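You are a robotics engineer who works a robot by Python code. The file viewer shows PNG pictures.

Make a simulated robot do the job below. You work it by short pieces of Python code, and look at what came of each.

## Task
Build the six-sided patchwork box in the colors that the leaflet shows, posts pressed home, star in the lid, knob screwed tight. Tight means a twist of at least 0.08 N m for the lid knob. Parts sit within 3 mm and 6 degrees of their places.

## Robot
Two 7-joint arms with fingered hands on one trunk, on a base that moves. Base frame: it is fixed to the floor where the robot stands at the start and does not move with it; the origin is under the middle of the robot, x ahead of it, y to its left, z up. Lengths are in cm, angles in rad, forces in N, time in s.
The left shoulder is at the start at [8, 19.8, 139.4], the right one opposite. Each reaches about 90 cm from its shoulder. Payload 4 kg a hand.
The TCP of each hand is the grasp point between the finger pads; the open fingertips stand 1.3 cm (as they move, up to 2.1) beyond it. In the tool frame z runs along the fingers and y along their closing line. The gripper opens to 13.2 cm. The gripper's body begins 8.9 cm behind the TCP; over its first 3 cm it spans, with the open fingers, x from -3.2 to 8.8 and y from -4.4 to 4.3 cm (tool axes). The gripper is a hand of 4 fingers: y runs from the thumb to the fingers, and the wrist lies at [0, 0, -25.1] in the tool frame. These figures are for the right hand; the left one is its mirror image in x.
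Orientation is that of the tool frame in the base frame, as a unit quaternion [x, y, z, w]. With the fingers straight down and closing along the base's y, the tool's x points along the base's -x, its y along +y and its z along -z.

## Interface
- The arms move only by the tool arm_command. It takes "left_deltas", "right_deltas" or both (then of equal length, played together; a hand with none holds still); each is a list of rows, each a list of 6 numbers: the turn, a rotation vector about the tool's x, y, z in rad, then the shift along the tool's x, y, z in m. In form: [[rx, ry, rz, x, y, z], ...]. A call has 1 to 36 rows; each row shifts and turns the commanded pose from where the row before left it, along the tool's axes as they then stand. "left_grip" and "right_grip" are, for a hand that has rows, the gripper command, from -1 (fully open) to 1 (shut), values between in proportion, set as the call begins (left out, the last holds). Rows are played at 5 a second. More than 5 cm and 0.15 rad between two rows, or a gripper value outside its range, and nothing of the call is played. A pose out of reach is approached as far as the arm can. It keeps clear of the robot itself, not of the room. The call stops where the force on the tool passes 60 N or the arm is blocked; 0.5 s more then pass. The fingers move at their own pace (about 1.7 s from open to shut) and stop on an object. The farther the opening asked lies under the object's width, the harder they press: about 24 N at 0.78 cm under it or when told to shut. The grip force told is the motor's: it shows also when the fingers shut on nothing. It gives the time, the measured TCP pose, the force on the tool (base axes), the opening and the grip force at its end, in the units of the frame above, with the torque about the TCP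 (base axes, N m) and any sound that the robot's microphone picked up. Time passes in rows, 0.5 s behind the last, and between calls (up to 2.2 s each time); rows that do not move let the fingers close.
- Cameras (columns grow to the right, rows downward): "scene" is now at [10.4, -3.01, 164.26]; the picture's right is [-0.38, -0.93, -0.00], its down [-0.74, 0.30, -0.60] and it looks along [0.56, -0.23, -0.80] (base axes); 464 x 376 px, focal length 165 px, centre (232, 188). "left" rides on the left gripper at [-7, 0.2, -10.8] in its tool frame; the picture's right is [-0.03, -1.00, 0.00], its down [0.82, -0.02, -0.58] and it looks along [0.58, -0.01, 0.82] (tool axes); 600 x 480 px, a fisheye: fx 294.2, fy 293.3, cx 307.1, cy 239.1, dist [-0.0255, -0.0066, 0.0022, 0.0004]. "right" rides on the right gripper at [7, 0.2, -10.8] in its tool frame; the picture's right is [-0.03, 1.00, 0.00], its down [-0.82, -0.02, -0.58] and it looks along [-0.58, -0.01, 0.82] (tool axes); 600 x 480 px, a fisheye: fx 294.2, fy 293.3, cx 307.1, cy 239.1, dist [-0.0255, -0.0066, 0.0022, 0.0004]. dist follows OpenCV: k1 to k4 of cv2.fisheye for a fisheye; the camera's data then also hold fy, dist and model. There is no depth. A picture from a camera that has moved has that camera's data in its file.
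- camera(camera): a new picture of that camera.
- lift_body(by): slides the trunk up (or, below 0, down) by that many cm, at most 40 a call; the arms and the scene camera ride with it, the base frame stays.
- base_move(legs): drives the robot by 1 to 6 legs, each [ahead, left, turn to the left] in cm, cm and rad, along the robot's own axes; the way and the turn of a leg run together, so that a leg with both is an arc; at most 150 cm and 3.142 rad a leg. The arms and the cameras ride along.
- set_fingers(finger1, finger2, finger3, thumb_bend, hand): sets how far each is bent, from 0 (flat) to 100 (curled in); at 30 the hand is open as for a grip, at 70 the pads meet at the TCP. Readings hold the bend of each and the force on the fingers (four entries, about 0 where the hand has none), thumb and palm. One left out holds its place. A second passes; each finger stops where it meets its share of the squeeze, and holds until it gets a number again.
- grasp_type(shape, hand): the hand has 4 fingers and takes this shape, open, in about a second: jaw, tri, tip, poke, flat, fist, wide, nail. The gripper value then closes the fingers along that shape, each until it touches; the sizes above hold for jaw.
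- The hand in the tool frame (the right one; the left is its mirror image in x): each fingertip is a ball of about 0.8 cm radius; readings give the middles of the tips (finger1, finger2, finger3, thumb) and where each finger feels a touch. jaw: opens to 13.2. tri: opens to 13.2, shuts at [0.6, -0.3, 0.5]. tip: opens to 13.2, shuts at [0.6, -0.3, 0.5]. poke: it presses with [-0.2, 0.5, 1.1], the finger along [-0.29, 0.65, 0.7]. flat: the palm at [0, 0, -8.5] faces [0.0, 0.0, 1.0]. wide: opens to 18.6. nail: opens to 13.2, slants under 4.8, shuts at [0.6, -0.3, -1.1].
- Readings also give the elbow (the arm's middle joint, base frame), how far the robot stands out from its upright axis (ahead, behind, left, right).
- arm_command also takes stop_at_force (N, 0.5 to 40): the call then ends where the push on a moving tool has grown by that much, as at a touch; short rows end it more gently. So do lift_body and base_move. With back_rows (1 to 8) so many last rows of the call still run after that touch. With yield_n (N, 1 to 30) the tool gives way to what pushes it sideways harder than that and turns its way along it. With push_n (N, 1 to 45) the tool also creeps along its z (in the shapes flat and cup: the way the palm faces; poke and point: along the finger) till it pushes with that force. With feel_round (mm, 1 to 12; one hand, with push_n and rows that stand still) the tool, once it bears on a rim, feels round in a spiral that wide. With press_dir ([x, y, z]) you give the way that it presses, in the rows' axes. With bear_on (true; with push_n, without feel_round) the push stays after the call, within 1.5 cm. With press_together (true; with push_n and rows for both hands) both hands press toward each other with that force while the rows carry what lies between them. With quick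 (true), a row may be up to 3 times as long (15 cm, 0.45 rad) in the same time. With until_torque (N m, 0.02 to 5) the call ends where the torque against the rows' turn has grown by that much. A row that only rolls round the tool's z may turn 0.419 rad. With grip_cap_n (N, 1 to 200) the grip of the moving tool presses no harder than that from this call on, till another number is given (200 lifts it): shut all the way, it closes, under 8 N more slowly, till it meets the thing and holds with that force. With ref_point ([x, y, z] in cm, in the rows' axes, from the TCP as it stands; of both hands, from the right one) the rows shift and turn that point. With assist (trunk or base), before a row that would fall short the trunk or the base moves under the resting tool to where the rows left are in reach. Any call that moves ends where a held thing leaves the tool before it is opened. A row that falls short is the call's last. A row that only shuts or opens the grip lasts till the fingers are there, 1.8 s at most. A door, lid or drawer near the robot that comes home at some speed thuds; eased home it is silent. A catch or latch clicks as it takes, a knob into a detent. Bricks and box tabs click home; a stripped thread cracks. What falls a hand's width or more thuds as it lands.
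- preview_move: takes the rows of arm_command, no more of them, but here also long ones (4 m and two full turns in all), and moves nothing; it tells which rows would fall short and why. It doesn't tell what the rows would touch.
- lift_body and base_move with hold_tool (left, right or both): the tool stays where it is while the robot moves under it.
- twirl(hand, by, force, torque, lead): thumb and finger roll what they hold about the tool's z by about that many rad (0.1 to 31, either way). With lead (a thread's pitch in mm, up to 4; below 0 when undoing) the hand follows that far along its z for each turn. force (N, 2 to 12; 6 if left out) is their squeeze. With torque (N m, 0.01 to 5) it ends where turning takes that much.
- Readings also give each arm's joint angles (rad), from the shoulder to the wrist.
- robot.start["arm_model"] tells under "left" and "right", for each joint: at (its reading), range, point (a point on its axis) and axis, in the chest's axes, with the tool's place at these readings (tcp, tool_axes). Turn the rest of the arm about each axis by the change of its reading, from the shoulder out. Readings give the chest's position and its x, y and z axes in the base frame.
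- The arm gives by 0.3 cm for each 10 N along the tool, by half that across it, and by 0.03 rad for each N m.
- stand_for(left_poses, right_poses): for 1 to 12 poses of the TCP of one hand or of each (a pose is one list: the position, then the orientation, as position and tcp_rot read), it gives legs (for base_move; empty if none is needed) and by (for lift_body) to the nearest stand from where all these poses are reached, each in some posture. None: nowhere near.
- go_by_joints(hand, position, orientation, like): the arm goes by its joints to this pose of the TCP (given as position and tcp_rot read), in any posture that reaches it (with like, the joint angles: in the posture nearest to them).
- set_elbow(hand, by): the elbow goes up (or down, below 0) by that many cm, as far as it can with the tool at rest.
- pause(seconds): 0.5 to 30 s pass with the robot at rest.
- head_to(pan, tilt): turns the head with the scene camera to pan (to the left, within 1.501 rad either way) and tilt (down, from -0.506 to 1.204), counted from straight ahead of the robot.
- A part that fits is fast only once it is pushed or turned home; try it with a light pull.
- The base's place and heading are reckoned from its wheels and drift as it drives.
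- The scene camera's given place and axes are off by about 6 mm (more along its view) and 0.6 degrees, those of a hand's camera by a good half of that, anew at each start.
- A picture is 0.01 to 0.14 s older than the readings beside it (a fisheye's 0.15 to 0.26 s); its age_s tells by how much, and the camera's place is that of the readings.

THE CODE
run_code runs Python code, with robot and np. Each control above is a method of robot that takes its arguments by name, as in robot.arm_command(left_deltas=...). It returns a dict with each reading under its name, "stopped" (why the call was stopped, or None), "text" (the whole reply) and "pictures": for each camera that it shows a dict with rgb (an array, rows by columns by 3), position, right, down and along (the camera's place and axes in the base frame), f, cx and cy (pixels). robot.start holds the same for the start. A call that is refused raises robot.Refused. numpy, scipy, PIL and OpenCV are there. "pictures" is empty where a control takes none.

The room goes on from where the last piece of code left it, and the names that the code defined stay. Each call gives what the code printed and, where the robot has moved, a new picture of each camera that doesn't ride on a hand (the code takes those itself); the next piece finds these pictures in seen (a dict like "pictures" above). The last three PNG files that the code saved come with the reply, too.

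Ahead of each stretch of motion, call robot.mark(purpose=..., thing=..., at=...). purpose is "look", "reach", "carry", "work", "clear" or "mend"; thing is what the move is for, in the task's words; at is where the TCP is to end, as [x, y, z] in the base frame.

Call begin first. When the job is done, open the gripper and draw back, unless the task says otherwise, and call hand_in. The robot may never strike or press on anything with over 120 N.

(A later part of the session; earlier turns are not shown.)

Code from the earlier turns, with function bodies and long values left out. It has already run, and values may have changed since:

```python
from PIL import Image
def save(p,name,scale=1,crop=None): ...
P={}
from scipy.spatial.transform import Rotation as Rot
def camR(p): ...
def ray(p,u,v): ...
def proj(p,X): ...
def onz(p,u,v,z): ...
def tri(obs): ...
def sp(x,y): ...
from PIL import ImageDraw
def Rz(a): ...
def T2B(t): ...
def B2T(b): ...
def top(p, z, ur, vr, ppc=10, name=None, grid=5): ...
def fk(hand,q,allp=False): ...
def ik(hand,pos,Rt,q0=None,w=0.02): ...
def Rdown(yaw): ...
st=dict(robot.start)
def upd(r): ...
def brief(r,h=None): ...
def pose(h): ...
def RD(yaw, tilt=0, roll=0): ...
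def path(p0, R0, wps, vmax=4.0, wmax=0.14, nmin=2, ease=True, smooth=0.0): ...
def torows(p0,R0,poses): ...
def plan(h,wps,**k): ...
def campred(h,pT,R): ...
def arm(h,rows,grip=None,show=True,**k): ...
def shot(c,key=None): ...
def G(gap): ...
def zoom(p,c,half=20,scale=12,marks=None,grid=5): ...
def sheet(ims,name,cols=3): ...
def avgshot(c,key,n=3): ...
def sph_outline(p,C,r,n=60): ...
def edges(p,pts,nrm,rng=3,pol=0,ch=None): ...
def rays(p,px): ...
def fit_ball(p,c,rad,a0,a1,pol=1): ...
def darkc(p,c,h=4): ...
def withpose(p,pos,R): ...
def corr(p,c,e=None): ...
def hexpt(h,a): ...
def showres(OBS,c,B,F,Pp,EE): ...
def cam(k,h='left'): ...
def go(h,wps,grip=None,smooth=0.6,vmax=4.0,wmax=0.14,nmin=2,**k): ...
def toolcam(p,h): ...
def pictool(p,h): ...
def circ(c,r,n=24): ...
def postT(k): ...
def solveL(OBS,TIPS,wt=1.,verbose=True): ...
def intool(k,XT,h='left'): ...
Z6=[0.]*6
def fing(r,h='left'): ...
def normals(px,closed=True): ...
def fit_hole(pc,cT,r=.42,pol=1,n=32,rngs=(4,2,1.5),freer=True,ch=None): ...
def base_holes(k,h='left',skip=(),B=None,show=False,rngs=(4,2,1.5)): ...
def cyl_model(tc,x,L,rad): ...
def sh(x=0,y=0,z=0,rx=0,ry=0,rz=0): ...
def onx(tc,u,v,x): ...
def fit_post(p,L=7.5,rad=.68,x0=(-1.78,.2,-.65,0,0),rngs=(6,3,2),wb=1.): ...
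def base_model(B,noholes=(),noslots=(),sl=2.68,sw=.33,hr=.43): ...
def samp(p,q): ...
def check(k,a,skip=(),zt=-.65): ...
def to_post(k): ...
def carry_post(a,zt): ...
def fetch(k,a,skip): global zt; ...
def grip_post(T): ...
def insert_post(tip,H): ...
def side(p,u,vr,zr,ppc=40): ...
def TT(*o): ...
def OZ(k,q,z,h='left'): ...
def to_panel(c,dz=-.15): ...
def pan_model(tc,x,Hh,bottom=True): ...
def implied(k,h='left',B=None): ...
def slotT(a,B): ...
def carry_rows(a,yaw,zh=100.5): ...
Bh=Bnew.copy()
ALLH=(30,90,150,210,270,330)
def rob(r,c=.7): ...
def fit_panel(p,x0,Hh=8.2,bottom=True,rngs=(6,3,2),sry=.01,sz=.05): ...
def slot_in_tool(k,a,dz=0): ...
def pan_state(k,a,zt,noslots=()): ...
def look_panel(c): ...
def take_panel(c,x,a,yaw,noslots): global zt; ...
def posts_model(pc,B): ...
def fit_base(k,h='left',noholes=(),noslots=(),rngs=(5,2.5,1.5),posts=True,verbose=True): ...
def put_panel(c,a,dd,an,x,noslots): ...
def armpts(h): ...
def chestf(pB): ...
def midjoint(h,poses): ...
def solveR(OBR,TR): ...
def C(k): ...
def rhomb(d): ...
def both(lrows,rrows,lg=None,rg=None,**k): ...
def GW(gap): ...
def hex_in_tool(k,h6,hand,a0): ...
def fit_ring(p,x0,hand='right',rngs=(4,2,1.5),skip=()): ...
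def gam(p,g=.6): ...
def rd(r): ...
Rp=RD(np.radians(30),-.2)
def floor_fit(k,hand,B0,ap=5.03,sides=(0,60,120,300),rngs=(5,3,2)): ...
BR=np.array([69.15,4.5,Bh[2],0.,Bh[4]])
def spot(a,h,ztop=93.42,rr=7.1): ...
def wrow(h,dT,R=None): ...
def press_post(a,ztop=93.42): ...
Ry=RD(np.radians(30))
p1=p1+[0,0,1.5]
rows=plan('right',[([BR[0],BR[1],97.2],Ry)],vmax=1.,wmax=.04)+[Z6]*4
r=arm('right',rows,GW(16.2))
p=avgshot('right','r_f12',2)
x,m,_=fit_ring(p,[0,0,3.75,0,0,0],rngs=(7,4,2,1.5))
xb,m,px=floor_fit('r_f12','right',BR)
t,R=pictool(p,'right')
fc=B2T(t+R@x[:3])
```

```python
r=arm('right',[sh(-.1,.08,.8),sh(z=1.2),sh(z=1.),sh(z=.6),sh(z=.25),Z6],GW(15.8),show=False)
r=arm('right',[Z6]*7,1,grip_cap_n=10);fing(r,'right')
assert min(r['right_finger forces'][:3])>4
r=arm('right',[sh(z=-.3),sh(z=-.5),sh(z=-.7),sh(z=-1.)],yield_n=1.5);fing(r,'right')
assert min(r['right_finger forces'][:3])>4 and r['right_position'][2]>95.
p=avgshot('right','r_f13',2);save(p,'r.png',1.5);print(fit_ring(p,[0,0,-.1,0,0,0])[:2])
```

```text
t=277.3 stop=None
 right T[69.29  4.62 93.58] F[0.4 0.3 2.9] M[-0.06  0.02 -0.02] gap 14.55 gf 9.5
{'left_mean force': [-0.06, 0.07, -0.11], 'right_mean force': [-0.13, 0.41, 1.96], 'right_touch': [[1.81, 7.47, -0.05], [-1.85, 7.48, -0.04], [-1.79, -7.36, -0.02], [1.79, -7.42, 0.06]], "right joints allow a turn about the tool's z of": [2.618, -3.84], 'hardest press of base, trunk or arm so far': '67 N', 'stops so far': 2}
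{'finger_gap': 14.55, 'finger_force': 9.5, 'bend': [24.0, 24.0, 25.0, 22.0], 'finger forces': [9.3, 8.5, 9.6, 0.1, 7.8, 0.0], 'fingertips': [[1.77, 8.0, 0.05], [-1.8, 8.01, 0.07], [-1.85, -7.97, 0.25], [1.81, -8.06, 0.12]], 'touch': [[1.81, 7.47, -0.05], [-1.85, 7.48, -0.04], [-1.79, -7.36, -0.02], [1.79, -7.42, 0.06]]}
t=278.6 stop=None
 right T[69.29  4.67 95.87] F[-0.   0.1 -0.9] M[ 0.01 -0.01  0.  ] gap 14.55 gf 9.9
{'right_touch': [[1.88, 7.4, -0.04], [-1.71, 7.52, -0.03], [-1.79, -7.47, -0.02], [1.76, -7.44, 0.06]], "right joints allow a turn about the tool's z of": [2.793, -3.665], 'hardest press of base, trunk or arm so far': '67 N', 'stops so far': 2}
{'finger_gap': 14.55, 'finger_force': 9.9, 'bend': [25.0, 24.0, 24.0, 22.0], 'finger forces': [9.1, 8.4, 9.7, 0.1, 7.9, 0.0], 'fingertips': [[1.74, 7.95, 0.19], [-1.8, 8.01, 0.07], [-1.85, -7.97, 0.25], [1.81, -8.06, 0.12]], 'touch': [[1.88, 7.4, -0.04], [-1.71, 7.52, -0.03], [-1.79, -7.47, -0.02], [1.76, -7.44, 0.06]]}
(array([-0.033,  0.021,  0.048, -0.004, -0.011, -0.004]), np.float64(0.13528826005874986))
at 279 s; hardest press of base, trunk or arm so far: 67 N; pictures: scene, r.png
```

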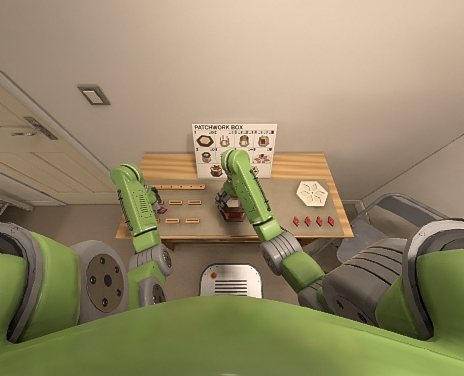

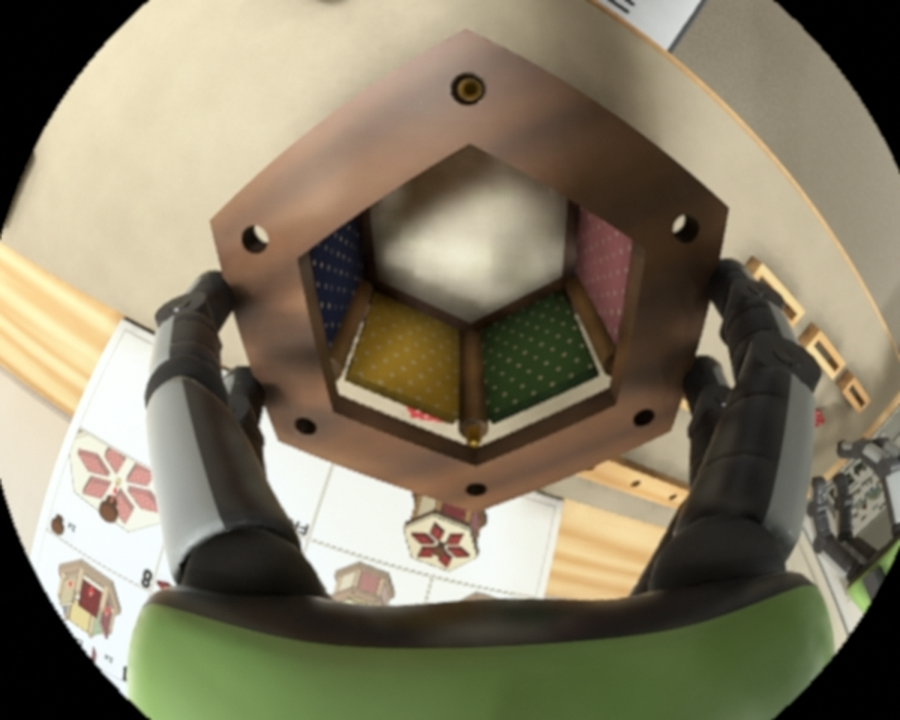

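```python
BL=np.array([69.0,4.5,84.92,0.,Bh[4]]);Bh=BL.copy()
YAW={150:60,330:60,30:120,210:120,90:180,270:180}
def pinch_pose(a,h=0):
    R=RD(np.radians(YAW[a]),.4);c=hexpt(Bh,a);c[2]=91.85+h
    return c-B2T(R@np.array([-1.82,.1,.45])),R
robot.mark(purpose='mend',thing='post',at=T2B(pinch_pose(150)[0]).tolist())
rrows=plan('right',[([70,0,96.3],Ry),([72,-24,96],Ry)],smooth=.6,vmax=3.3)
g,R=pinch_pose(150)
lrows=[Z6]*2+plan('left',[([68,36,95],RD(np.radians(105))),(g+[0,3,5],R),(g+[0,0,3.5],R),(g,R)],smooth=.5,vmax=3.5)+[Z6]*3
print(len(lrows),len(rrows),robot.preview_move(left_deltas=lrows,right_deltas=rrows+[Z6]*(len(lrows)-len(rrows)))['text'])
p0,R0=pose('left');print(midjoint('left',[(T2B(pinch_pose(a)[0]),pinch_pose(a)[1]) for a in YAW]).round(2))
```

```text
19 11 every row is in reach
left fingertips at the last pose, as now bent (base frame): [[59.9, -14.9, 91.8], [57.3, -16.9, 93.2], [59.9, -20.3, 93.2], [62.6, -18.2, 91.8]]
right fingertips at the last pose, as now bent (base frame): [[54.6, -41.9, 95.8], [58.1, -41.4, 95.9], [60.3, -57.3, 95.7], [56.7, -57.7, 95.7]]
[[ 3.95 21.14 -0.33 -0.25  2.55 -1.06  0.  ]
 [12.68 17.9  -0.38  0.31  2.28 -0.87  0.  ]
 [ 7.66 19.88 -0.29 -0.01  1.99  0.23  0.  ]
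 [ 4.47 22.25 -0.62 -0.25  1.95  0.55  0.  ]
 [ 4.42 21.71 -0.5  -0.24  1.99  1.38  0.  ]
 [ 8.46 19.19 -0.81  0.05  2.03  1.65  0.  ]]
at 279 s; hardest press of base, trunk or arm so far: 67 N; pictures: scene
```

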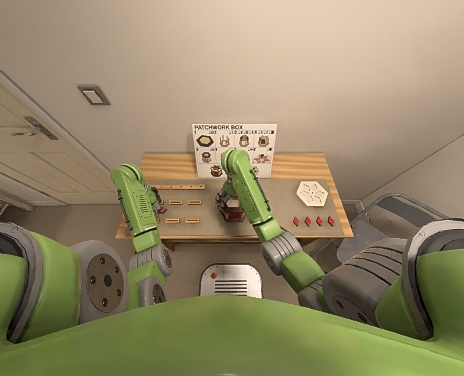

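```python
r=both(lrows,rrows,G(2.7),None)
def look_pinch(a,k):
    p=avgshot('left',k,2);pc=cam(k);c0=hexpt(Bh,a)+[0,0,7.48]
    c,r_,m,e=fit_hole(pc,c0,r=.69,pol=0,n=40,rngs=(7,4,2),freer=False)
    q=intool(k,c-[0,0,.55]);print('post top',c,round(r_,2),round(m,3),'pinch point in tool',q)
    sheet([zoom(gam(p,.8),(300,175),60,6,np.vstack([e,proj(pc,circ(c,.69,12))])),Image.fromarray(p['rgb'].astype(np.uint8))],'a.png',2)
    return q,m
q,m=look_pinch(150,'q150')
```

```text
t=283.2 stop=None
 left T[62.42  6.42 93.16] F[ 1.3 -0.6  3.6] M[-0.09 -0.04 -0.01] gap 2.69 gf 0.0
 right T[ 71.83 -24.17  95.89] F[-0.1  0.3 -0.8] M[-0.01 -0.    0.  ] gap 14.54 gf 10.0
post top [62.954  8.121 92.4  ] 0.69 0.06 pinch point in tool [-1.952  0.418  0.496]
at 283 s; hardest press of base, trunk or arm so far: 67 N; pictures: scene, a.png
```

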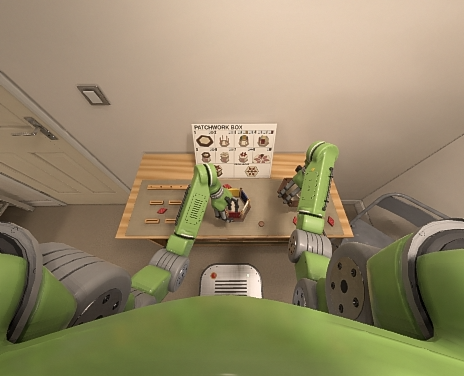

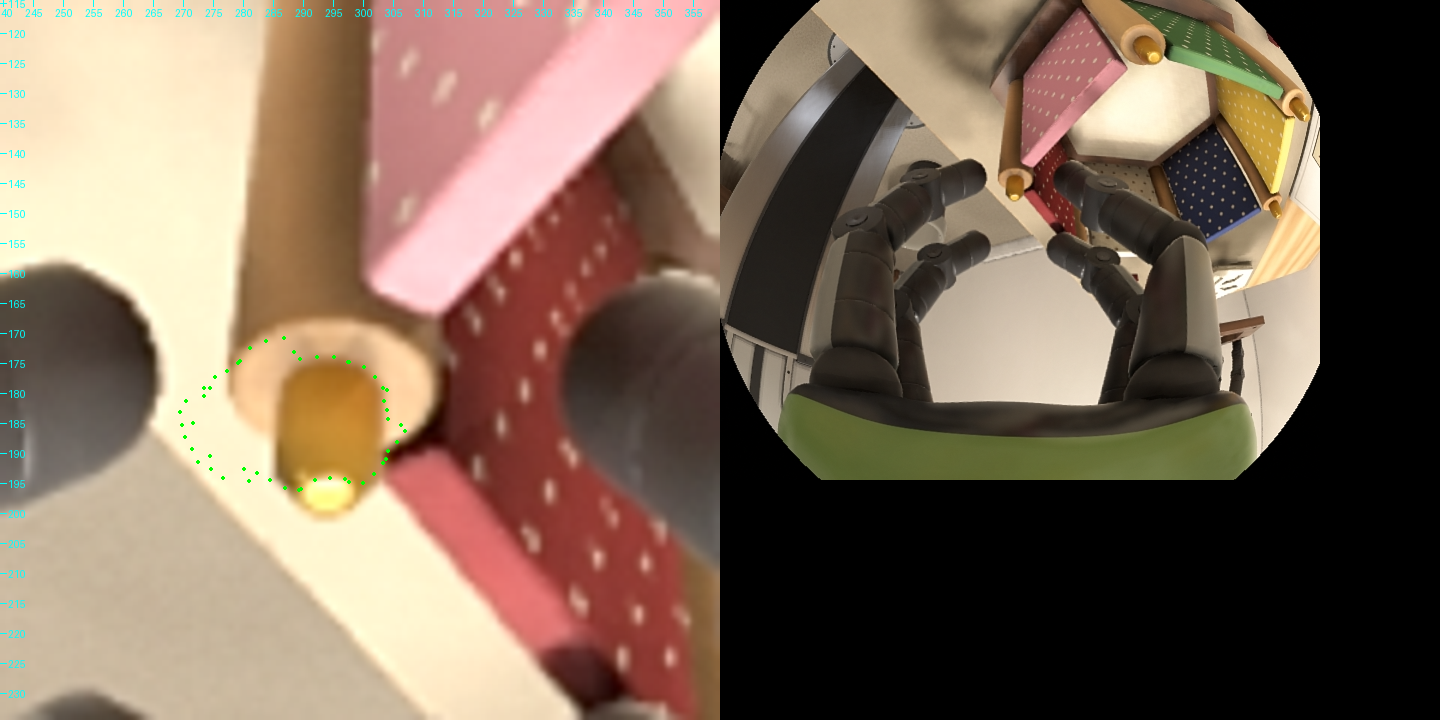

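```python
k='q150';im=fit_base(k,noholes=ALLH,noslots=(0,60,120,180,240,300),rngs=(8,5,2.5,1.5));pc=cam(k);d=ImageDraw.Draw(im)
for a in range(0,360,60):
    s=slotT(a,Bh);t=np.radians(a);er=np.array([np.cos(t),np.sin(t),0]);et=np.array([-np.sin(t),np.cos(t),0])
    for sg in(1,-1):
        for q in proj(pc,T2B(np.array([s+[0,0,7.2]+sg*.27*er+l*et for l in np.linspace(-2.6,2.6,9)]))): d.ellipse([2*q[0]-.5,2*q[1]-.5,2*q[0]+1.5,2*q[1]+1.5],fill=(0,255,255))
im.crop((450,0,1200,560)).resize((1500,1120),Image.BICUBIC).save('a.png')
print(intool(k,hexpt(Bh,150)+[0,0,7.48]),intool(k,hexpt(Bh,150)+[0,0,6.9]),st['left_fingertips'],st['left_finger forces'])
tc=toolcam(P[k],'left');print(B2T(pictool(P[k],'left')[0]),[ (z,OZ(k,(295,178.3),z)) for z in (92.4,)])
```

```text
base fit n [65] inl 54 med 0.42 e [0.002 0.002 0.011] [-0.391 -0.189  0.101]
[-2.014  0.173 -0.012] [-2.237  0.172  0.524] [[-1.76, 2.24, 0.55], [1.75, 2.21, 0.51], [1.75, -2.14, 0.55], [-1.87, -2.13, 0.48]] [0.1, 0.0, 3.6, 0.0, 0.0, 0.0]
[62.511  6.517 93.061] [(92.4, array([62.98,  8.02, 92.4 ]))]
at 283 s; hardest press of base, trunk or arm so far: 67 N; pictures: a.png
```

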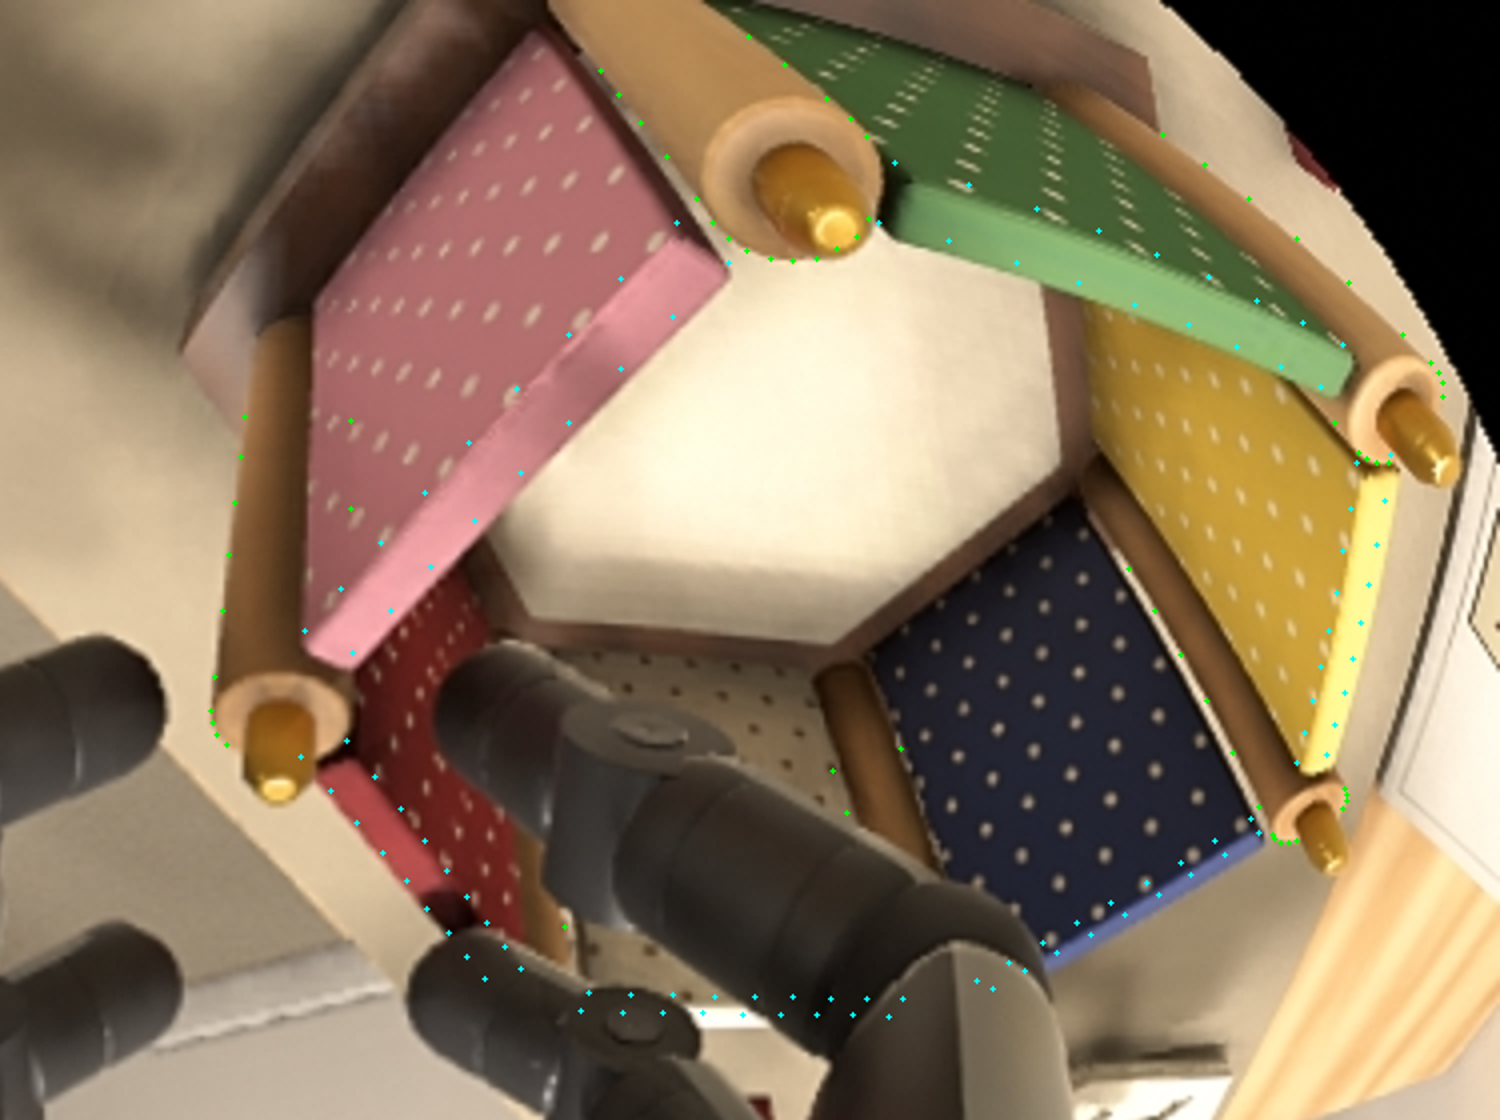

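```python
imp=implied('q150');print(imp);Bh=np.array([69.33,4.66,84.9,-.005,Bh[4]])
TILT=.55;PB=np.array([-1.84,.1,.45])
def pinch_pose(a,h=0):
    R=RD(np.radians(YAW[a]),TILT);c=hexpt(Bh,a);c[2]=91.8+h
    return c-B2T(R@PB),R
def relrows(dp,dR,n):
    # tool-frame target (dp,dR) split in n rows
    return torows(np.zeros(3),np.eye(3),[(dp*(i+1)/n,Rot.from_rotvec(np.array(dR)*(i+1)/n).as_matrix()) for i in range(n)])
q=np.array([-2.237,.172,.524])
dR=[0,.15,0];dp=q-Rot.from_rotvec(dR).as_matrix()@PB
r=arm('left',relrows(dp,dR,3)+[Z6]*3);fing(r)
def look_pinch(a,k):
    p=avgshot('left',k,2);fit_base(k,noholes=ALLH,noslots=(0,60,120,180,240,300),rngs=(7,4,2.5,1.5));pc=cam(k);c0=hexpt(Bh,a)+[0,0,7.5]
    c,r_,m,e=fit_hole(pc,c0,r=.69,pol=0,n=40,rngs=(3,2),freer=False)
    q=intool(k,c-[0,0,.62]);print('post top off',c-c0,round(m,3),'pinch point in tool',q)
    sheet([zoom(gam(p,.9),(300,175),50,6,proj(pc,circ(c,.69,24))),Image.fromarray(p['rgb'].astype(np.uint8))],'a.png',2)
    return q,m
q,m=look_pinch(150,'q150b')
```

```text
[69.31   4.66  84.833 -0.011]
t=284.9 stop=None
 left T[62.52  7.09 92.99] F[-0.3 -0.8 -0.3] M[-0.03  0.02 -0.02] gap 2.69 gf 0.1
{'left_mean force': [-0.09, -0.29, 1.05], 'right_mean force': [0.03, 0.17, -0.67], 'right_touch': [[1.79, 7.42, 0.04], [-1.74, 7.47, 0.01], [-1.82, -7.44, 0.05], [1.84, -7.5, 0.07]], "left joints allow a turn about the tool's z of": [1.92, -4.189], 'hardest press of base, trunk or arm so far': '67 N', 'stops so far': 2}
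{'finger_gap': 2.69, 'finger_force': 0.1, 'bend': [62.0, 62.0, 62.0, 62.0], 'finger forces': [0.0, 0.0, 0.0, 0.0, 0.0, 0.1], 'fingertips': [[-1.76, 2.24, 0.55], [1.75, 2.21, 0.51], [1.75, -2.14, 0.55], [-1.87, -2.13, 0.48]]}
base fit n [37] inl 26 med 0.45 e [ 0.001 -0.001  0.007] [ 0.035 -0.016 -0.008]
post top off [-0.046 -0.067  0.   ] 0.014 pinch point in tool [-1.667  0.021  0.373]
at 285 s; hardest press of base, trunk or arm so far: 67 N; pictures: scene, a.png
```

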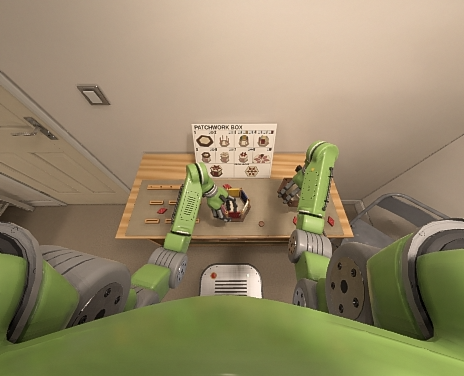

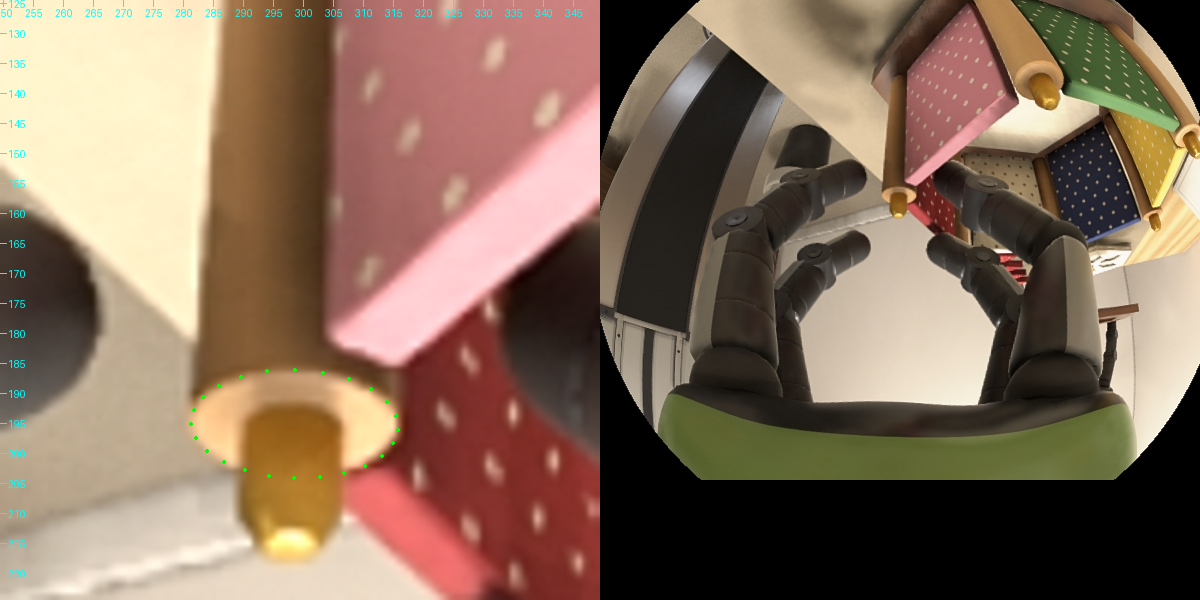

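```python
def close_pinch(q):
    ax=np.array([-np.sin(TILT),0,np.cos(TILT)]);d=q-PB;d-=ax*(d@ax)*.5
    c=sh(*d) if np.linalg.norm(d)>.15 else Z6
    r=arm('left',[c]+[Z6]*7,1,show=False)
    if r['left_finger forces'][0]<5: r=upd(robot.pause(seconds=.5))
    fing(r);print(B2T(r['left_contact_force']),r.get('heard'));return r
def reseat(h=.7):
    z0=st['left_position'][2]
    r=arm('left',[wrow('left',[0,0,h/3])]*3,stop_at_force=3,show=False);print('lift',round(r['left_position'][2]-z0,2),B2T(r['left_contact_force']),r['stopped'],r.get('heard'))
    if r['stopped']: return 'held'
    r=arm('left',[wrow('left',[0,0,-.25])]*int(h/.25+5),stop_at_force=8,yield_n=2,show=False);print('press',round(r['left_position'][2]-z0,2),B2T(r['left_contact_force']),bool(r['stopped']),r.get('heard'))
    return r.get('heard')
r=close_pinch(q);assert r['left_finger forces'][0]>5
res=reseat();fing(st)
p=avgshot('left','tmp',2);sheet([zoom(gam(p,.9),(300,175),50,6),Image.fromarray(p['rgb'].astype(np.uint8))],'a.png',2)
```

```text
{'finger_gap': 0.46, 'finger_force': 10.6, 'bend': [68.0, 72.0, 71.0, 67.0], 'finger forces': [9.9, 0.0, 0.1, 0.0, 9.4, 0.0], 'fingertips': [[-1.75, 1.06, 0.45], [1.72, 0.38, 0.5], [1.74, -0.6, 0.45], [-1.92, -1.19, 0.53]], 'touch': [[-1.99, 0.57, 0.34], None, None, [-2.02, -0.64, 0.4]]}
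[ 0.109  0.261 -0.3  ] None
lift 0.49 [-0.538 -0.005 -0.4  ] None None
press -0.37 [-2.497 -1.027  3.3  ] True snap
{'finger_gap': 0.54, 'finger_force': 21.8, 'bend': [69.0, 72.0, 71.0, 67.0], 'finger forces': [21.1, 0.1, 0.0, 0.0, 20.2, 0.0], 'fingertips': [[-1.83, 0.99, 0.43], [1.78, 0.29, 0.51], [1.74, -0.59, 0.4], [-1.81, -1.1, 0.48]], 'touch': [[-2.01, 0.63, 0.38], None, None, [-1.91, -0.73, 0.38]]}
at 290 s; hardest press of base, trunk or arm so far: 67 N; pictures: scene, a.png
```

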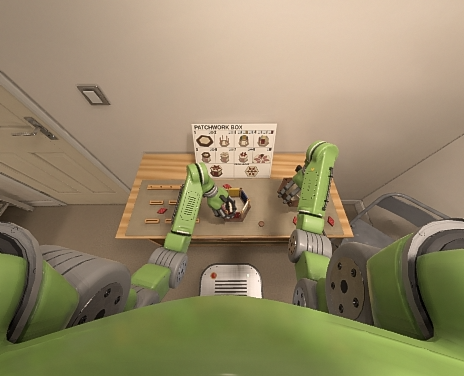

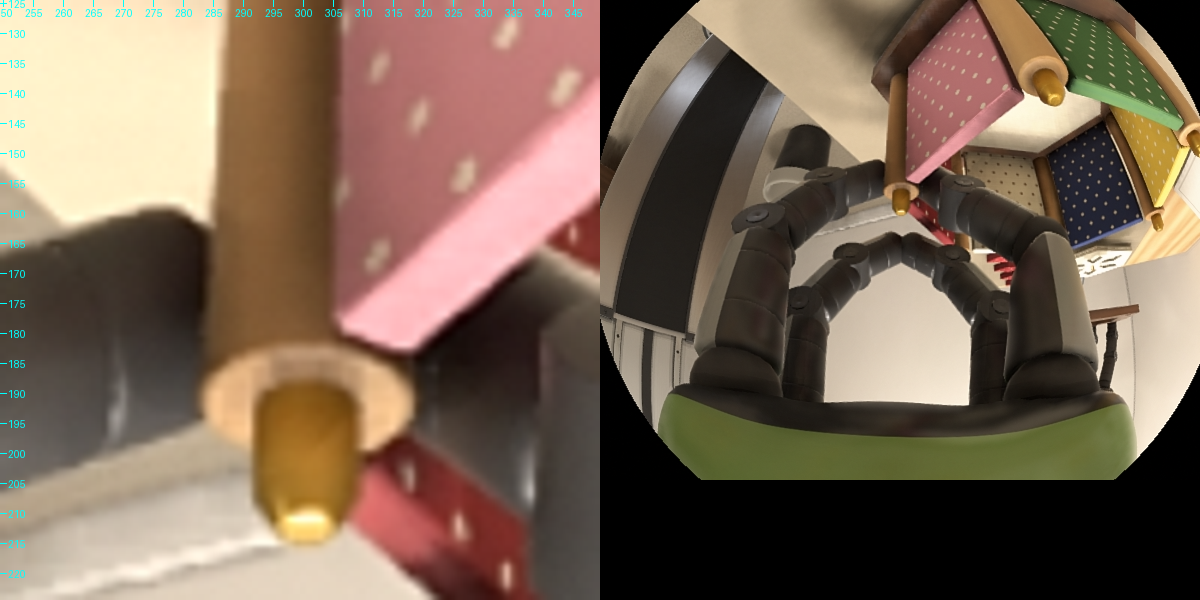

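```python
PB=np.array([-1.80,.05,.45])
def next_pinch(a):
    p0,R0=pose('left');p0=B2T(p0);g,R=pinch_pose(a);robot.mark(purpose='mend',thing='post',at=T2B(g).tolist())
    rows=[Z6]*2+plan('left',[(p0+[0,0,3.8],R0),(g+[0,0,3.8],R),(g,R)],smooth=.3,vmax=3.3)+[Z6]*3
    r=arm('left',rows,G(2.7),show=False);print(a,B2T(r['left_position']),B2T(r['left_mean force']),r['stopped'],r.get('heard'))
    assert not r['stopped'] and not r.get('heard')
    return look_pinch(a,'q%d'%a)
q,m=next_pinch(330)
```

```text
330 [74.965  0.142 93.25 ] [ 0.264 -0.064  0.18 ] None None
base fit n [23] inl 18 med 0.33 e [0.001 0.    0.003] [-0.036 -0.01   0.019]
post top off [ 0.021 -0.022  0.   ] 0.021 pinch point in tool [-1.679  0.305  0.692]
at 294 s; hardest press of base, trunk or arm so far: 67 N; pictures: scene, a.png
```

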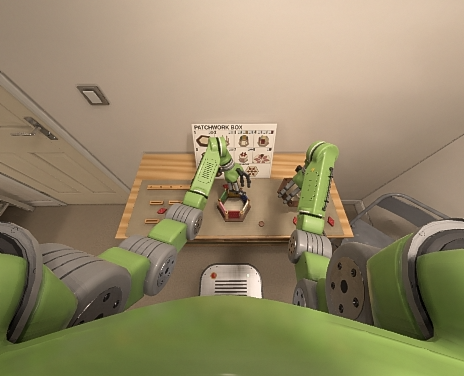

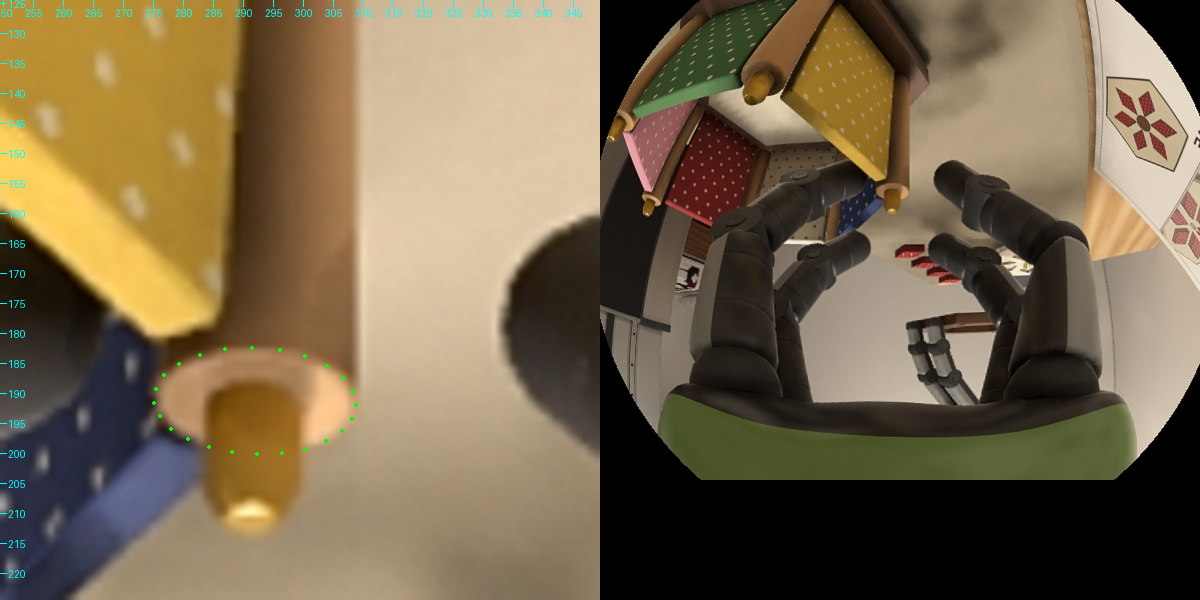

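```python
print(q, pose('left')[0], pose('right')[0])
```

```text
[-1.679  0.305  0.692] [ 69.39 -28.37  93.25] [ 57.26 -49.68  95.88]
at 294 s; hardest press of base, trunk or arm so far: 67 N; pictures: none, as the robot has not moved
```

```python
robot.mark(purpose='mend',thing='post',at=pose('left')[0].tolist())
r=close_pinch(q)
assert r['left_finger forces'][0]>5
h=reseat();print(h)
save(shot('left'),'a.png')
```

```text
{'finger_gap': 0.78, 'finger_force': 23.7, 'bend': [68.0, 72.0, 72.0, 67.0], 'finger forces': [21.4, 0.1, 0.0, 0.0, 21.5, 0.1], 'fingertips': [[-1.78, 1.16, 0.33], [1.75, 0.52, 0.3], [1.75, -0.5, 0.29], [-1.9, -1.1, 0.32]], 'touch': [[-1.88, 0.7, 0.36], None, None, [-1.87, -0.59, 0.4]]}
[-0.375  0.386  0.5  ] None
lift 0.71 [ 0.092  0.038 -0.7  ] None None
press -0.14 [-0.523 -1.621  1.7  ] True snap
snap
at 299 s; hardest press of base, trunk or arm so far: 67 N; pictures: scene, a.png
```

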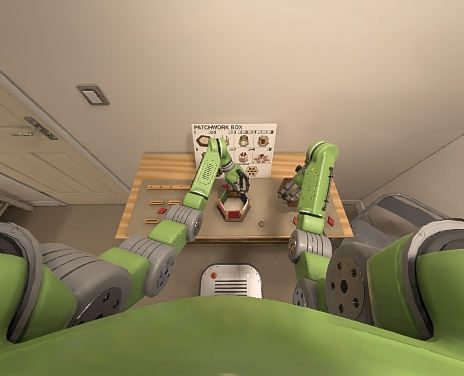

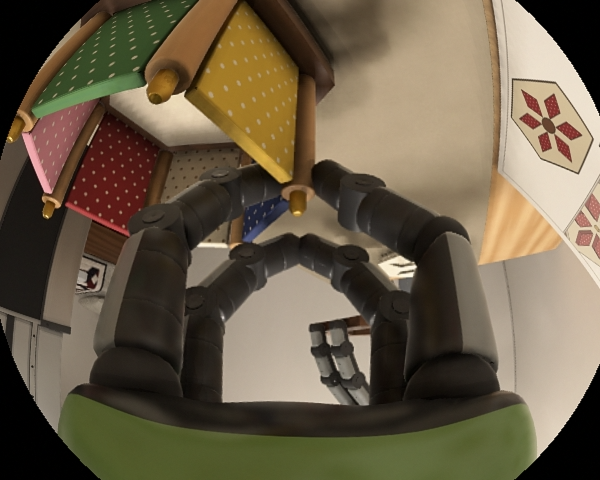

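```python
q,m=next_pinch(30)
```

```text
Traceback (most recent call last):
  File "code106", line 1, in <module>
    q,m=next_pinch(30)
        ~~~~~~~~~~^^^^
  File "code102", line 6, in next_pinch
    r=arm('left',rows,G(2.7),show=False);print(a,B2T(r['left_position']),B2T(r['left_mean force']),r['stopped'],r.get('heard'))
                                                                             ~^^^^^^^^^^^^^^^^^^^
KeyError: 'left_mean force'
at 302 s; hardest press of base, trunk or arm so far: 67 N; pictures: scene
```

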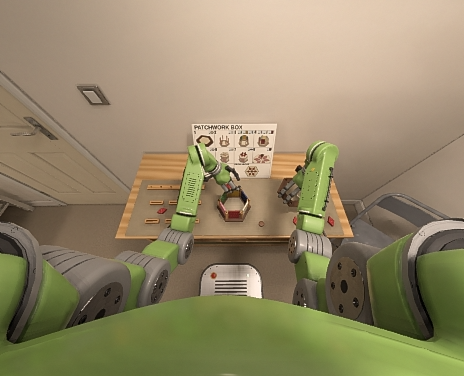

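```python
print(st.get('text')[:2500]);print(st.get('stopped'),st.get('heard'))
g,R=pinch_pose(30);print(g,B2T(pose('left')[0]),Rot.from_matrix(pose('left')[1].T@R).as_rotvec())
save(shot('left'),'a.png')
```

```text
time_s: 301.8
left_position: [71.3, -24.67, 97.03]
left_tcp_rot: [-0.571, 0.775, -0.163, -0.216]
left_contact_force: [-0.2, 0.5, -0.6]
left_torque: [0.02, -0.03, -0.01]
left_finger_gap: 2.66
left_finger_force: 0.2
left_shape: tri
left_bend: [62.0, 62.0, 62.0, 62.0]
left_finger forces: [0.1, 0.0, 0.0, 0.0, 0.0, 0.0]
left_fingertips: [[-1.76, 2.03, 0.45], [1.81, 2.11, 0.5], [1.88, -2.04, 0.48], [-1.89, -2.19, 0.63]]
left_joint angles: [-0.218, 0.154, 0.232, 1.616, 2.88, 2.22, -0.302]
left_elbow: [51.05, 4.79, 109.21]
left hand out of reach, approached as far as the arm can: row 9 (row 9: joint 5 at its end (1 is at the shoulder); short by 0.4 cm and 0.052 rad)
right_position: [57.17, -49.62, 96.05]
right_tcp_rot: [-0.066, 0.998, 0.001, 0.0]
right_contact_force: [-0.2, -0.1, -1.3]
right_torque: [0.01, 0.01, 0.01]
right_finger_gap: 14.54
right_finger_force: 10.2
right_shape: wide
right_bend: [25.0, 24.0, 25.0, 22.0]
right_finger forces: [9.1, 8.3, 9.6, 0.0, 7.8, 0.0]
right_fingertips: [[1.74, 7.95, 0.19], [-1.8, 8.01, 0.07], [-1.85, -7.97, 0.25], [1.81, -8.06, 0.12]]
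right_touch: [[1.81, 7.45, 0.12], [-1.76, 7.51, 0.02], [-1.78, -7.35, 0.11], [1.86, -7.47, 0.08]]
right_joint angles: [0.278, -0.204, 0.942, 1.208, 2.131, 2.536, -0.251]
right_elbow: [33.98, -31.19, 113.18]
left joints allow a turn about the tool's z of: [2.618, -3.316]
trunk travel left (down, up): [-80.8, 3.2]
robot x, y, heading: [25.81, -2.62, -0.401]
stands out: [56.2, 27.5, 27.8, 39.8]
chest position: [26.21, -3.27, 139.78]
chest axes: [[0.9208, -0.3899, -0.0019], [0.3899, 0.9208, 0.0004], [0.0016, -0.0011, 1.0]]
head pan, tilt: [0.0, 1.051]
hardest press of base, trunk or arm so far: 67 N
stops so far: 2
None snap
[76.08   7.016 93.124] [75.325  4.29  97.03 ] [ 0.221  0.001 -0.372]
at 302 s; hardest press of base, trunk or arm so far: 67 N; pictures: a.png
```

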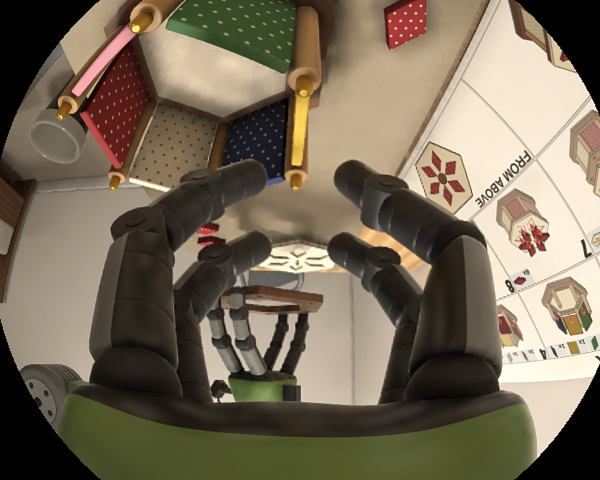

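```python
print(PB,TILT,YAW)
am=robot.start['arm_model']['left'];print(am if len(str(am))<2500 else str(am)[:2500])
def prev(h,wps,**k):
    rows=plan(h,wps,**k);r=robot.preview_move(**{h+'_deltas':rows[:36]});return r['text']
p0,R0=pose('left');p0=B2T(p0)
for yaw,tilt in [(120,.55),(120,.4),(120,.3),(105,.55),(-60,.55)]:
    R=RD(np.radians(yaw),tilt);c=hexpt(Bh,30);c[2]=91.8;g=c-B2T(R@PB)
    print(yaw,tilt,prev('left',[(g+[0,0,3.8],R),(g,R)],smooth=.3,vmax=3.3)[:400])
```

```text
[-1.8   0.05  0.45] 0.55 {150: 60, 330: 60, 30: 120, 210: 120, 90: 180, 270: 180}
{'at': [-0.53983, -0.38816, 1.07181, 1.36118, 1.90241, 2.80056, -2.27015], 'range': [[-1.8675, 1.8675], [-1.15192, 2.16421], [-0.45379, 1.65806], [0.03491, 2.56563], [-2.86234, 2.86234], [-2.86234, 2.86234], [-3.00197, 3.00197]], 'point': [[7.83, 19.84, 10.02], [7.84, 19.83, 0.01], [2.4, 23.09, -15.54], [13.91, 16.19, -26.27], [22.77, 10.88, -25.0], [38.6, 1.4, -15.5], [38.61, 1.4, -22.5]], 'axis': [[-0.0012, 0.0006, 1.0], [-0.514, -0.8578, -0.0001], [-0.514, -0.8578, -0.0001], [-0.514, -0.8578, -0.0001], [-0.7626, 0.457, -0.4577], [-0.558, 0.663, 0.499], [-0.0013, 0.0007, 1.0]], 'slides': [False, False, False, False, False, False, False], 'tcp': [38.63, 1.38, -40.64], 'tool_axes': [[-1.0, 0.0001, -0.0013], [0.0001, 1.0, -0.0007], [0.0013, -0.0007, -1.0]]}
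120 0.55 left hand would fall short: row 5, 6 (row 5: joint 5 at its end (1 is at the shoulder); short by 0.7 cm and 0.035 rad; another posture of the arm reaches the last pose; with assist the robot looks for a place from which the rows are in reach)
left fingertips at the last pose, as now bent (base frame): [[70.9, -21.5, 91.7], [71.2, -24.6, 93.6], [75.4, -24.0, 93.6], [75.1, -20.9, 91.6]]
120 0.4 every row is in reach
left fingertips at the last pose, as now bent (base frame): [[70.9, -21.5, 91.7], [71.3, -24.8, 93.1], [75.5, -24.3, 93.1], [75.1, -20.9, 91.6]]
120 0.3 every row is in reach
left fingertips at the last pose, as now bent (base frame): [[70.8, -21.5, 91.7], [71.3, -24.9, 92.8], [75.5, -24.4, 92.8], [75.1, -20.9, 91.6]]
105 0.55 left hand would fall short: row 3, 4 (row 3: joint 3, 5 at its end (1 is at the shoulder); short by 1.0 cm and 0.035 rad; another posture of the arm reaches the last pose; with assist the robot looks for a place from which the rows are in reach)
left fingertips at the last pose, as now bent (base frame): [[70.8, -21.0, 91.7], [70.4, -24.0, 93.6], [74.6, -24.6, 93.6], [75.1, -21.5, 91.6]]
-60 0.55 every row is in reach
left fingertips at the last pose, as now bent (base frame): [[74.9, -21.0, 91.7], [74.5, -17.9, 93.6], [70.4, -18.4, 93.6], [70.7, -21.5, 91.6]]
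at 302 s; hardest press of base, trunk or arm so far: 67 N; pictures: scene
```

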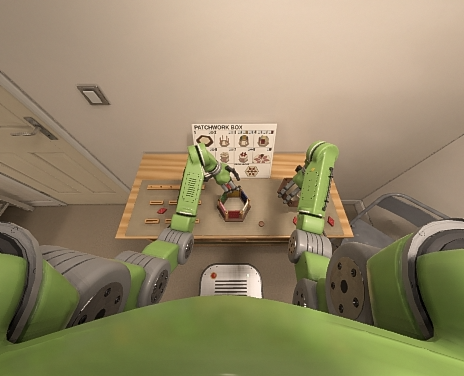

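```python
def qtrack(h,wps,n=8):
    p0,R0=pose(h);ps=path(p0,R0,[(T2B(w[0]),w[1]) for w in wps],smooth=.3,vmax=3.3);q=np.array(st[h+'_joint angles']);Rc=np.array(st['chest axes']);out=[]
    for p,R in ps:
        q,e=ik(h,chestf(p),Rc@R,q,.05);out.append(np.r_[q,e])
    return np.array(out)
def pp(a,yaw,tilt,z=91.8):
    R=RD(np.radians(yaw),tilt);c=hexpt(Bh,a);c[2]=z;return c-B2T(R@PB),R
for yaw,tilt in [(120,.5),(120,.47),(120,.45),(128,.5),(135,.55)]:
    g,R=pp(30,yaw,tilt)
    print(yaw,tilt,prev('left',[(g+[0,0,3.8],R),(g,R)],smooth=.3,vmax=3.3)[:130].replace('\n',' '),qtrack('left',[(g+[0,0,3.8],R),(g,R)])[-1].round(2))
g,R=pp(30,120,.47)
for a,yaw,tilt in [(90,180,.55),(90,180,.47),(270,180,.55),(270,180,.47),(90,0,.55),(270,0,.55)]:
    g2,R2=pp(a,yaw,tilt);w=[(g+[0,0,3.8],R),(g2+[0,0,3.8],R2),(g2,R2)]
    print(a,yaw,tilt,prev('left',w,smooth=.3,vmax=3.3)[:130].replace('\n',' '),qtrack('left',w)[-1].round(2))
```

```text
120 0.5 every row is in reach left fingertips at the last pose, as now bent (base frame): [[70.8, -21.5, 91.7], [71.2, -24.6, 93.5], [75.4 [-0.25  0.25 -0.21  1.94  2.81  1.99  0.21  0.81]
120 0.47 every row is in reach left fingertips at the last pose, as now bent (base frame): [[70.8, -21.5, 91.7], [71.3, -24.7, 93.3], [75.4 [-0.25  0.26 -0.21  1.92  2.81  1.98  0.21  0.04]
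120 0.45 every row is in reach left fingertips at the last pose, as now bent (base frame): [[70.8, -21.5, 91.7], [71.3, -24.7, 93.3], [75.4 [-0.26  0.28 -0.24  1.93  2.79  2.01  0.2   0.  ]
128 0.5 every row is in reach left fingertips at the last pose, as now bent (base frame): [[70.9, -21.8, 91.7], [71.7, -24.8, 93.5], [75.8 [-0.27  0.22 -0.21  1.97  2.81  1.9   0.39  0.18]
135 0.55 every row is in reach left fingertips at the last pose, as now bent (base frame): [[71.0, -22.0, 91.7], [72.2, -24.9, 93.6], [76.0 [-0.3   0.17 -0.21  2.02  2.81  1.79  0.57  0.53]
90 180 0.55 every row is in reach left fingertips at the last pose, as now bent (base frame): [[67.9, -17.6, 91.7], [70.8, -18.7, 93.6], [72.4 [-0.55 -0.02 -0.24  2.24  2.29  1.81  1.51  0.  ]
90 180 0.47 every row is in reach left fingertips at the last pose, as now bent (base frame): [[67.9, -17.6, 91.7], [70.9, -18.8, 93.3], [72.5 [-0.52  0.03 -0.23  2.21  2.28  1.94  1.41  0.  ]
270 180 0.55 every row is in reach left fingertips at the last pose, as now bent (base frame): [[62.5, -30.4, 91.7], [65.3, -31.6, 93.6], [66.9 [-0.87  0.25 -0.25  1.94  2.11  1.91  1.75  0.  ]
270 180 0.47 every row is in reach left fingertips at the last pose, as now bent (base frame): [[62.5, -30.4, 91.7], [65.5, -31.6, 93.4], [67.1 [-0.83  0.29 -0.24  1.92  2.13  2.    1.67  0.  ]
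90 0 0.55 every row is in reach left fingertips at the last pose, as now bent (base frame): [[69.4, -13.8, 91.7], [66.6, -12.6, 93.6], [65.0 [-0.3   0.93 -0.4   0.95  2.08  2.81 -2.48  5.41]
270 0 0.55 every row is in reach left fingertips at the last pose, as now bent (base frame): [[64.0, -26.6, 91.7], [61.2, -25.4, 93.6], [59.6 [-0.54  0.95 -0.4   1.04  2.2   2.81 -2.19  0.3 ]
at 302 s; hardest press of base, trunk or arm so far: 67 N; pictures: scene
```

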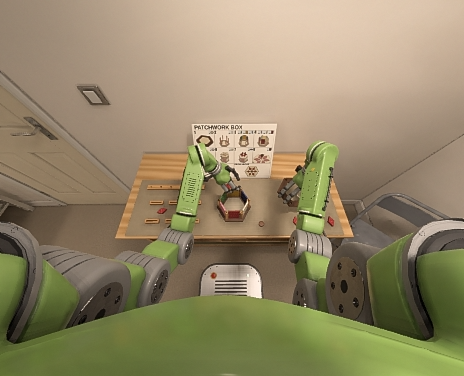

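```python
TILT=.47
g,R=pinch_pose(30);robot.mark(purpose='mend',thing='post',at=T2B(g).tolist())
rows=plan('left',[(g+[0,0,3.6],R),(g,R)],smooth=.3,vmax=3.0)+[Z6]*3
r=arm('left',rows,show=True);print(r['stopped'],r.get('heard'),[k for k in r if 'reach' in k])
q,m=look_pinch(30,'q30')
```

```text
t=303.9 stop=None
 left T[76.17  6.86 93.13] F[-0.   0.3 -0.7] M[0.01 0.   0.01] gap 2.66 gf 0.0
{'left_mean force': [0.24, -0.32, -0.44], 'right_mean force': [0.26, -0.44, -0.68], 'right_touch': [[1.88, 7.4, 0.06], [-1.86, 7.48, 0.0], [-1.85, -7.4, 0.08], [1.77, -7.48, 0.1]], "left joints allow a turn about the tool's z of": [3.142, -2.793], 'hardest press of base, trunk or arm so far': '67 N', 'stops so far': 2}
None None []
base fit n [56] inl 53 med 0.18 e [ 0.001 -0.001  0.008] [-0.086  0.11   0.022]
post top off [ 0.009 -0.011  0.   ] 0.015 pinch point in tool [-1.902  0.201  0.532]
at 304 s; hardest press of base, trunk or arm so far: 67 N; pictures: scene, a.png
```

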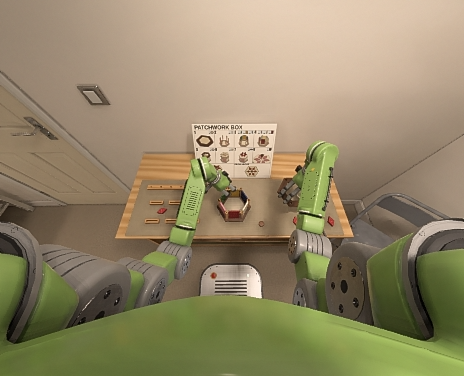

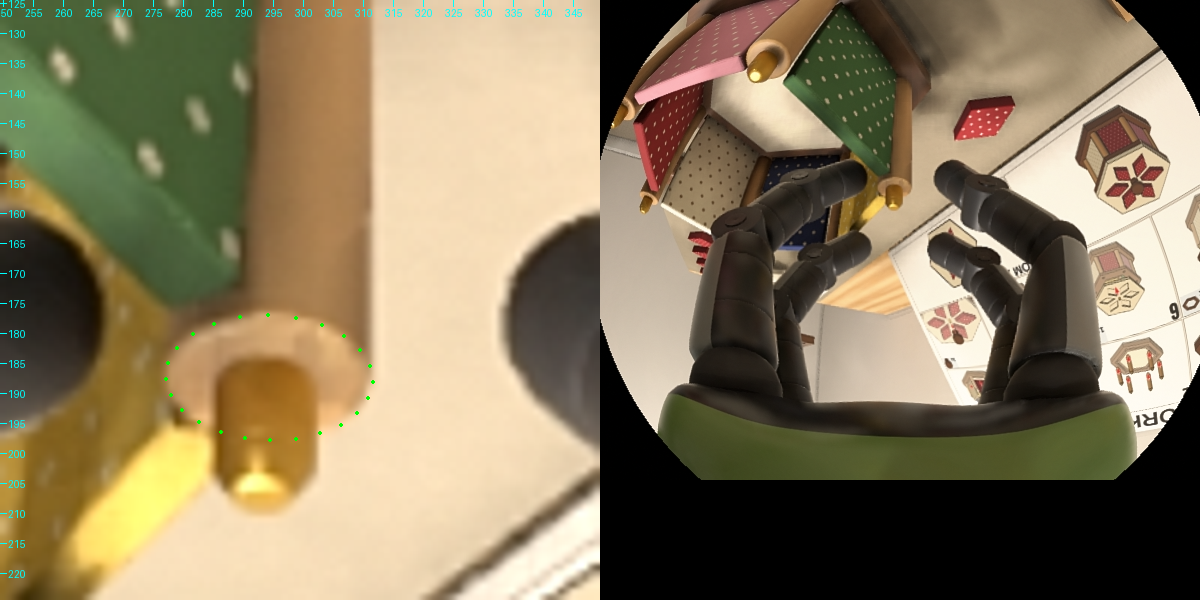

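```python
r=close_pinch(q)
assert r['left_finger forces'][0]>5
h=reseat();print(h)
```

```text
{'finger_gap': 0.57, 'finger_force': 23.6, 'bend': [67.0, 72.0, 72.0, 68.0], 'finger forces': [21.0, 0.0, 0.0, 0.0, 21.5, 0.0], 'fingertips': [[-1.83, 1.39, 0.39], [1.72, 0.47, 0.27], [1.8, -0.47, 0.33], [-1.94, -0.88, 0.39]], 'touch': [[-1.92, 0.86, 0.35], None, None, [-1.84, -0.38, 0.49]]}
[ 0.147  0.169 -0.5  ] None
lift 0.72 [ 0.604  0.897 -0.5  ] None None
press -0.19 [ 0.022 -0.315  2.2  ] True snap
snap
at 309 s; hardest press of base, trunk or arm so far: 67 N; pictures: scene
```

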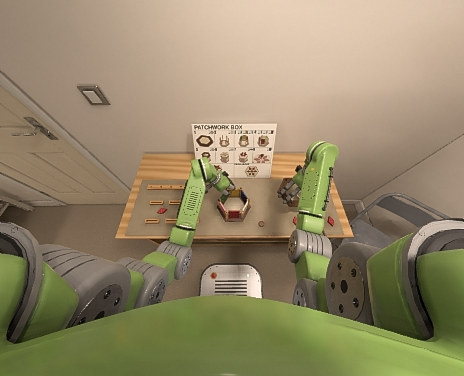

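```python
def next_pinch(a,tilt=.55):
    global TILT
    TILT=tilt
    p0,R0=pose('left');p0=B2T(p0);g,R=pinch_pose(a);robot.mark(purpose='mend',thing='post',at=T2B(g).tolist())
    rows=[Z6]*2+plan('left',[(p0+[0,0,3.8],R0),(g+[0,0,3.8],R),(g,R)],smooth=.3,vmax=3.3)+[Z6]*3
    t=robot.preview_move(left_deltas=rows)['text'];assert t.startswith('every row'),t
    r=arm('left',rows,G(2.7),show=False);print(a,B2T(r['left_position']),r.get('left_mean force'),r['stopped'],r.get('heard'),[k for k in r if 'reach' in k])
    assert not r['stopped'] and not r.get('heard')
    return look_pinch(a,'q%d'%a)
q,m=next_pinch(90,.5)
```

```text
90 [70.595 11.59  93.1  ] [0.22, 0.09, 0.2] None None []
base fit n [51] inl 48 med 0.18 e [-0.     0.001  0.003] [ 0.026 -0.163  0.026]
post top off [0.038 0.013 0.   ] 0.017 pinch point in tool [-1.721 -0.134  0.548]
at 313 s; hardest press of base, trunk or arm so far: 67 N; pictures: scene, a.png
```

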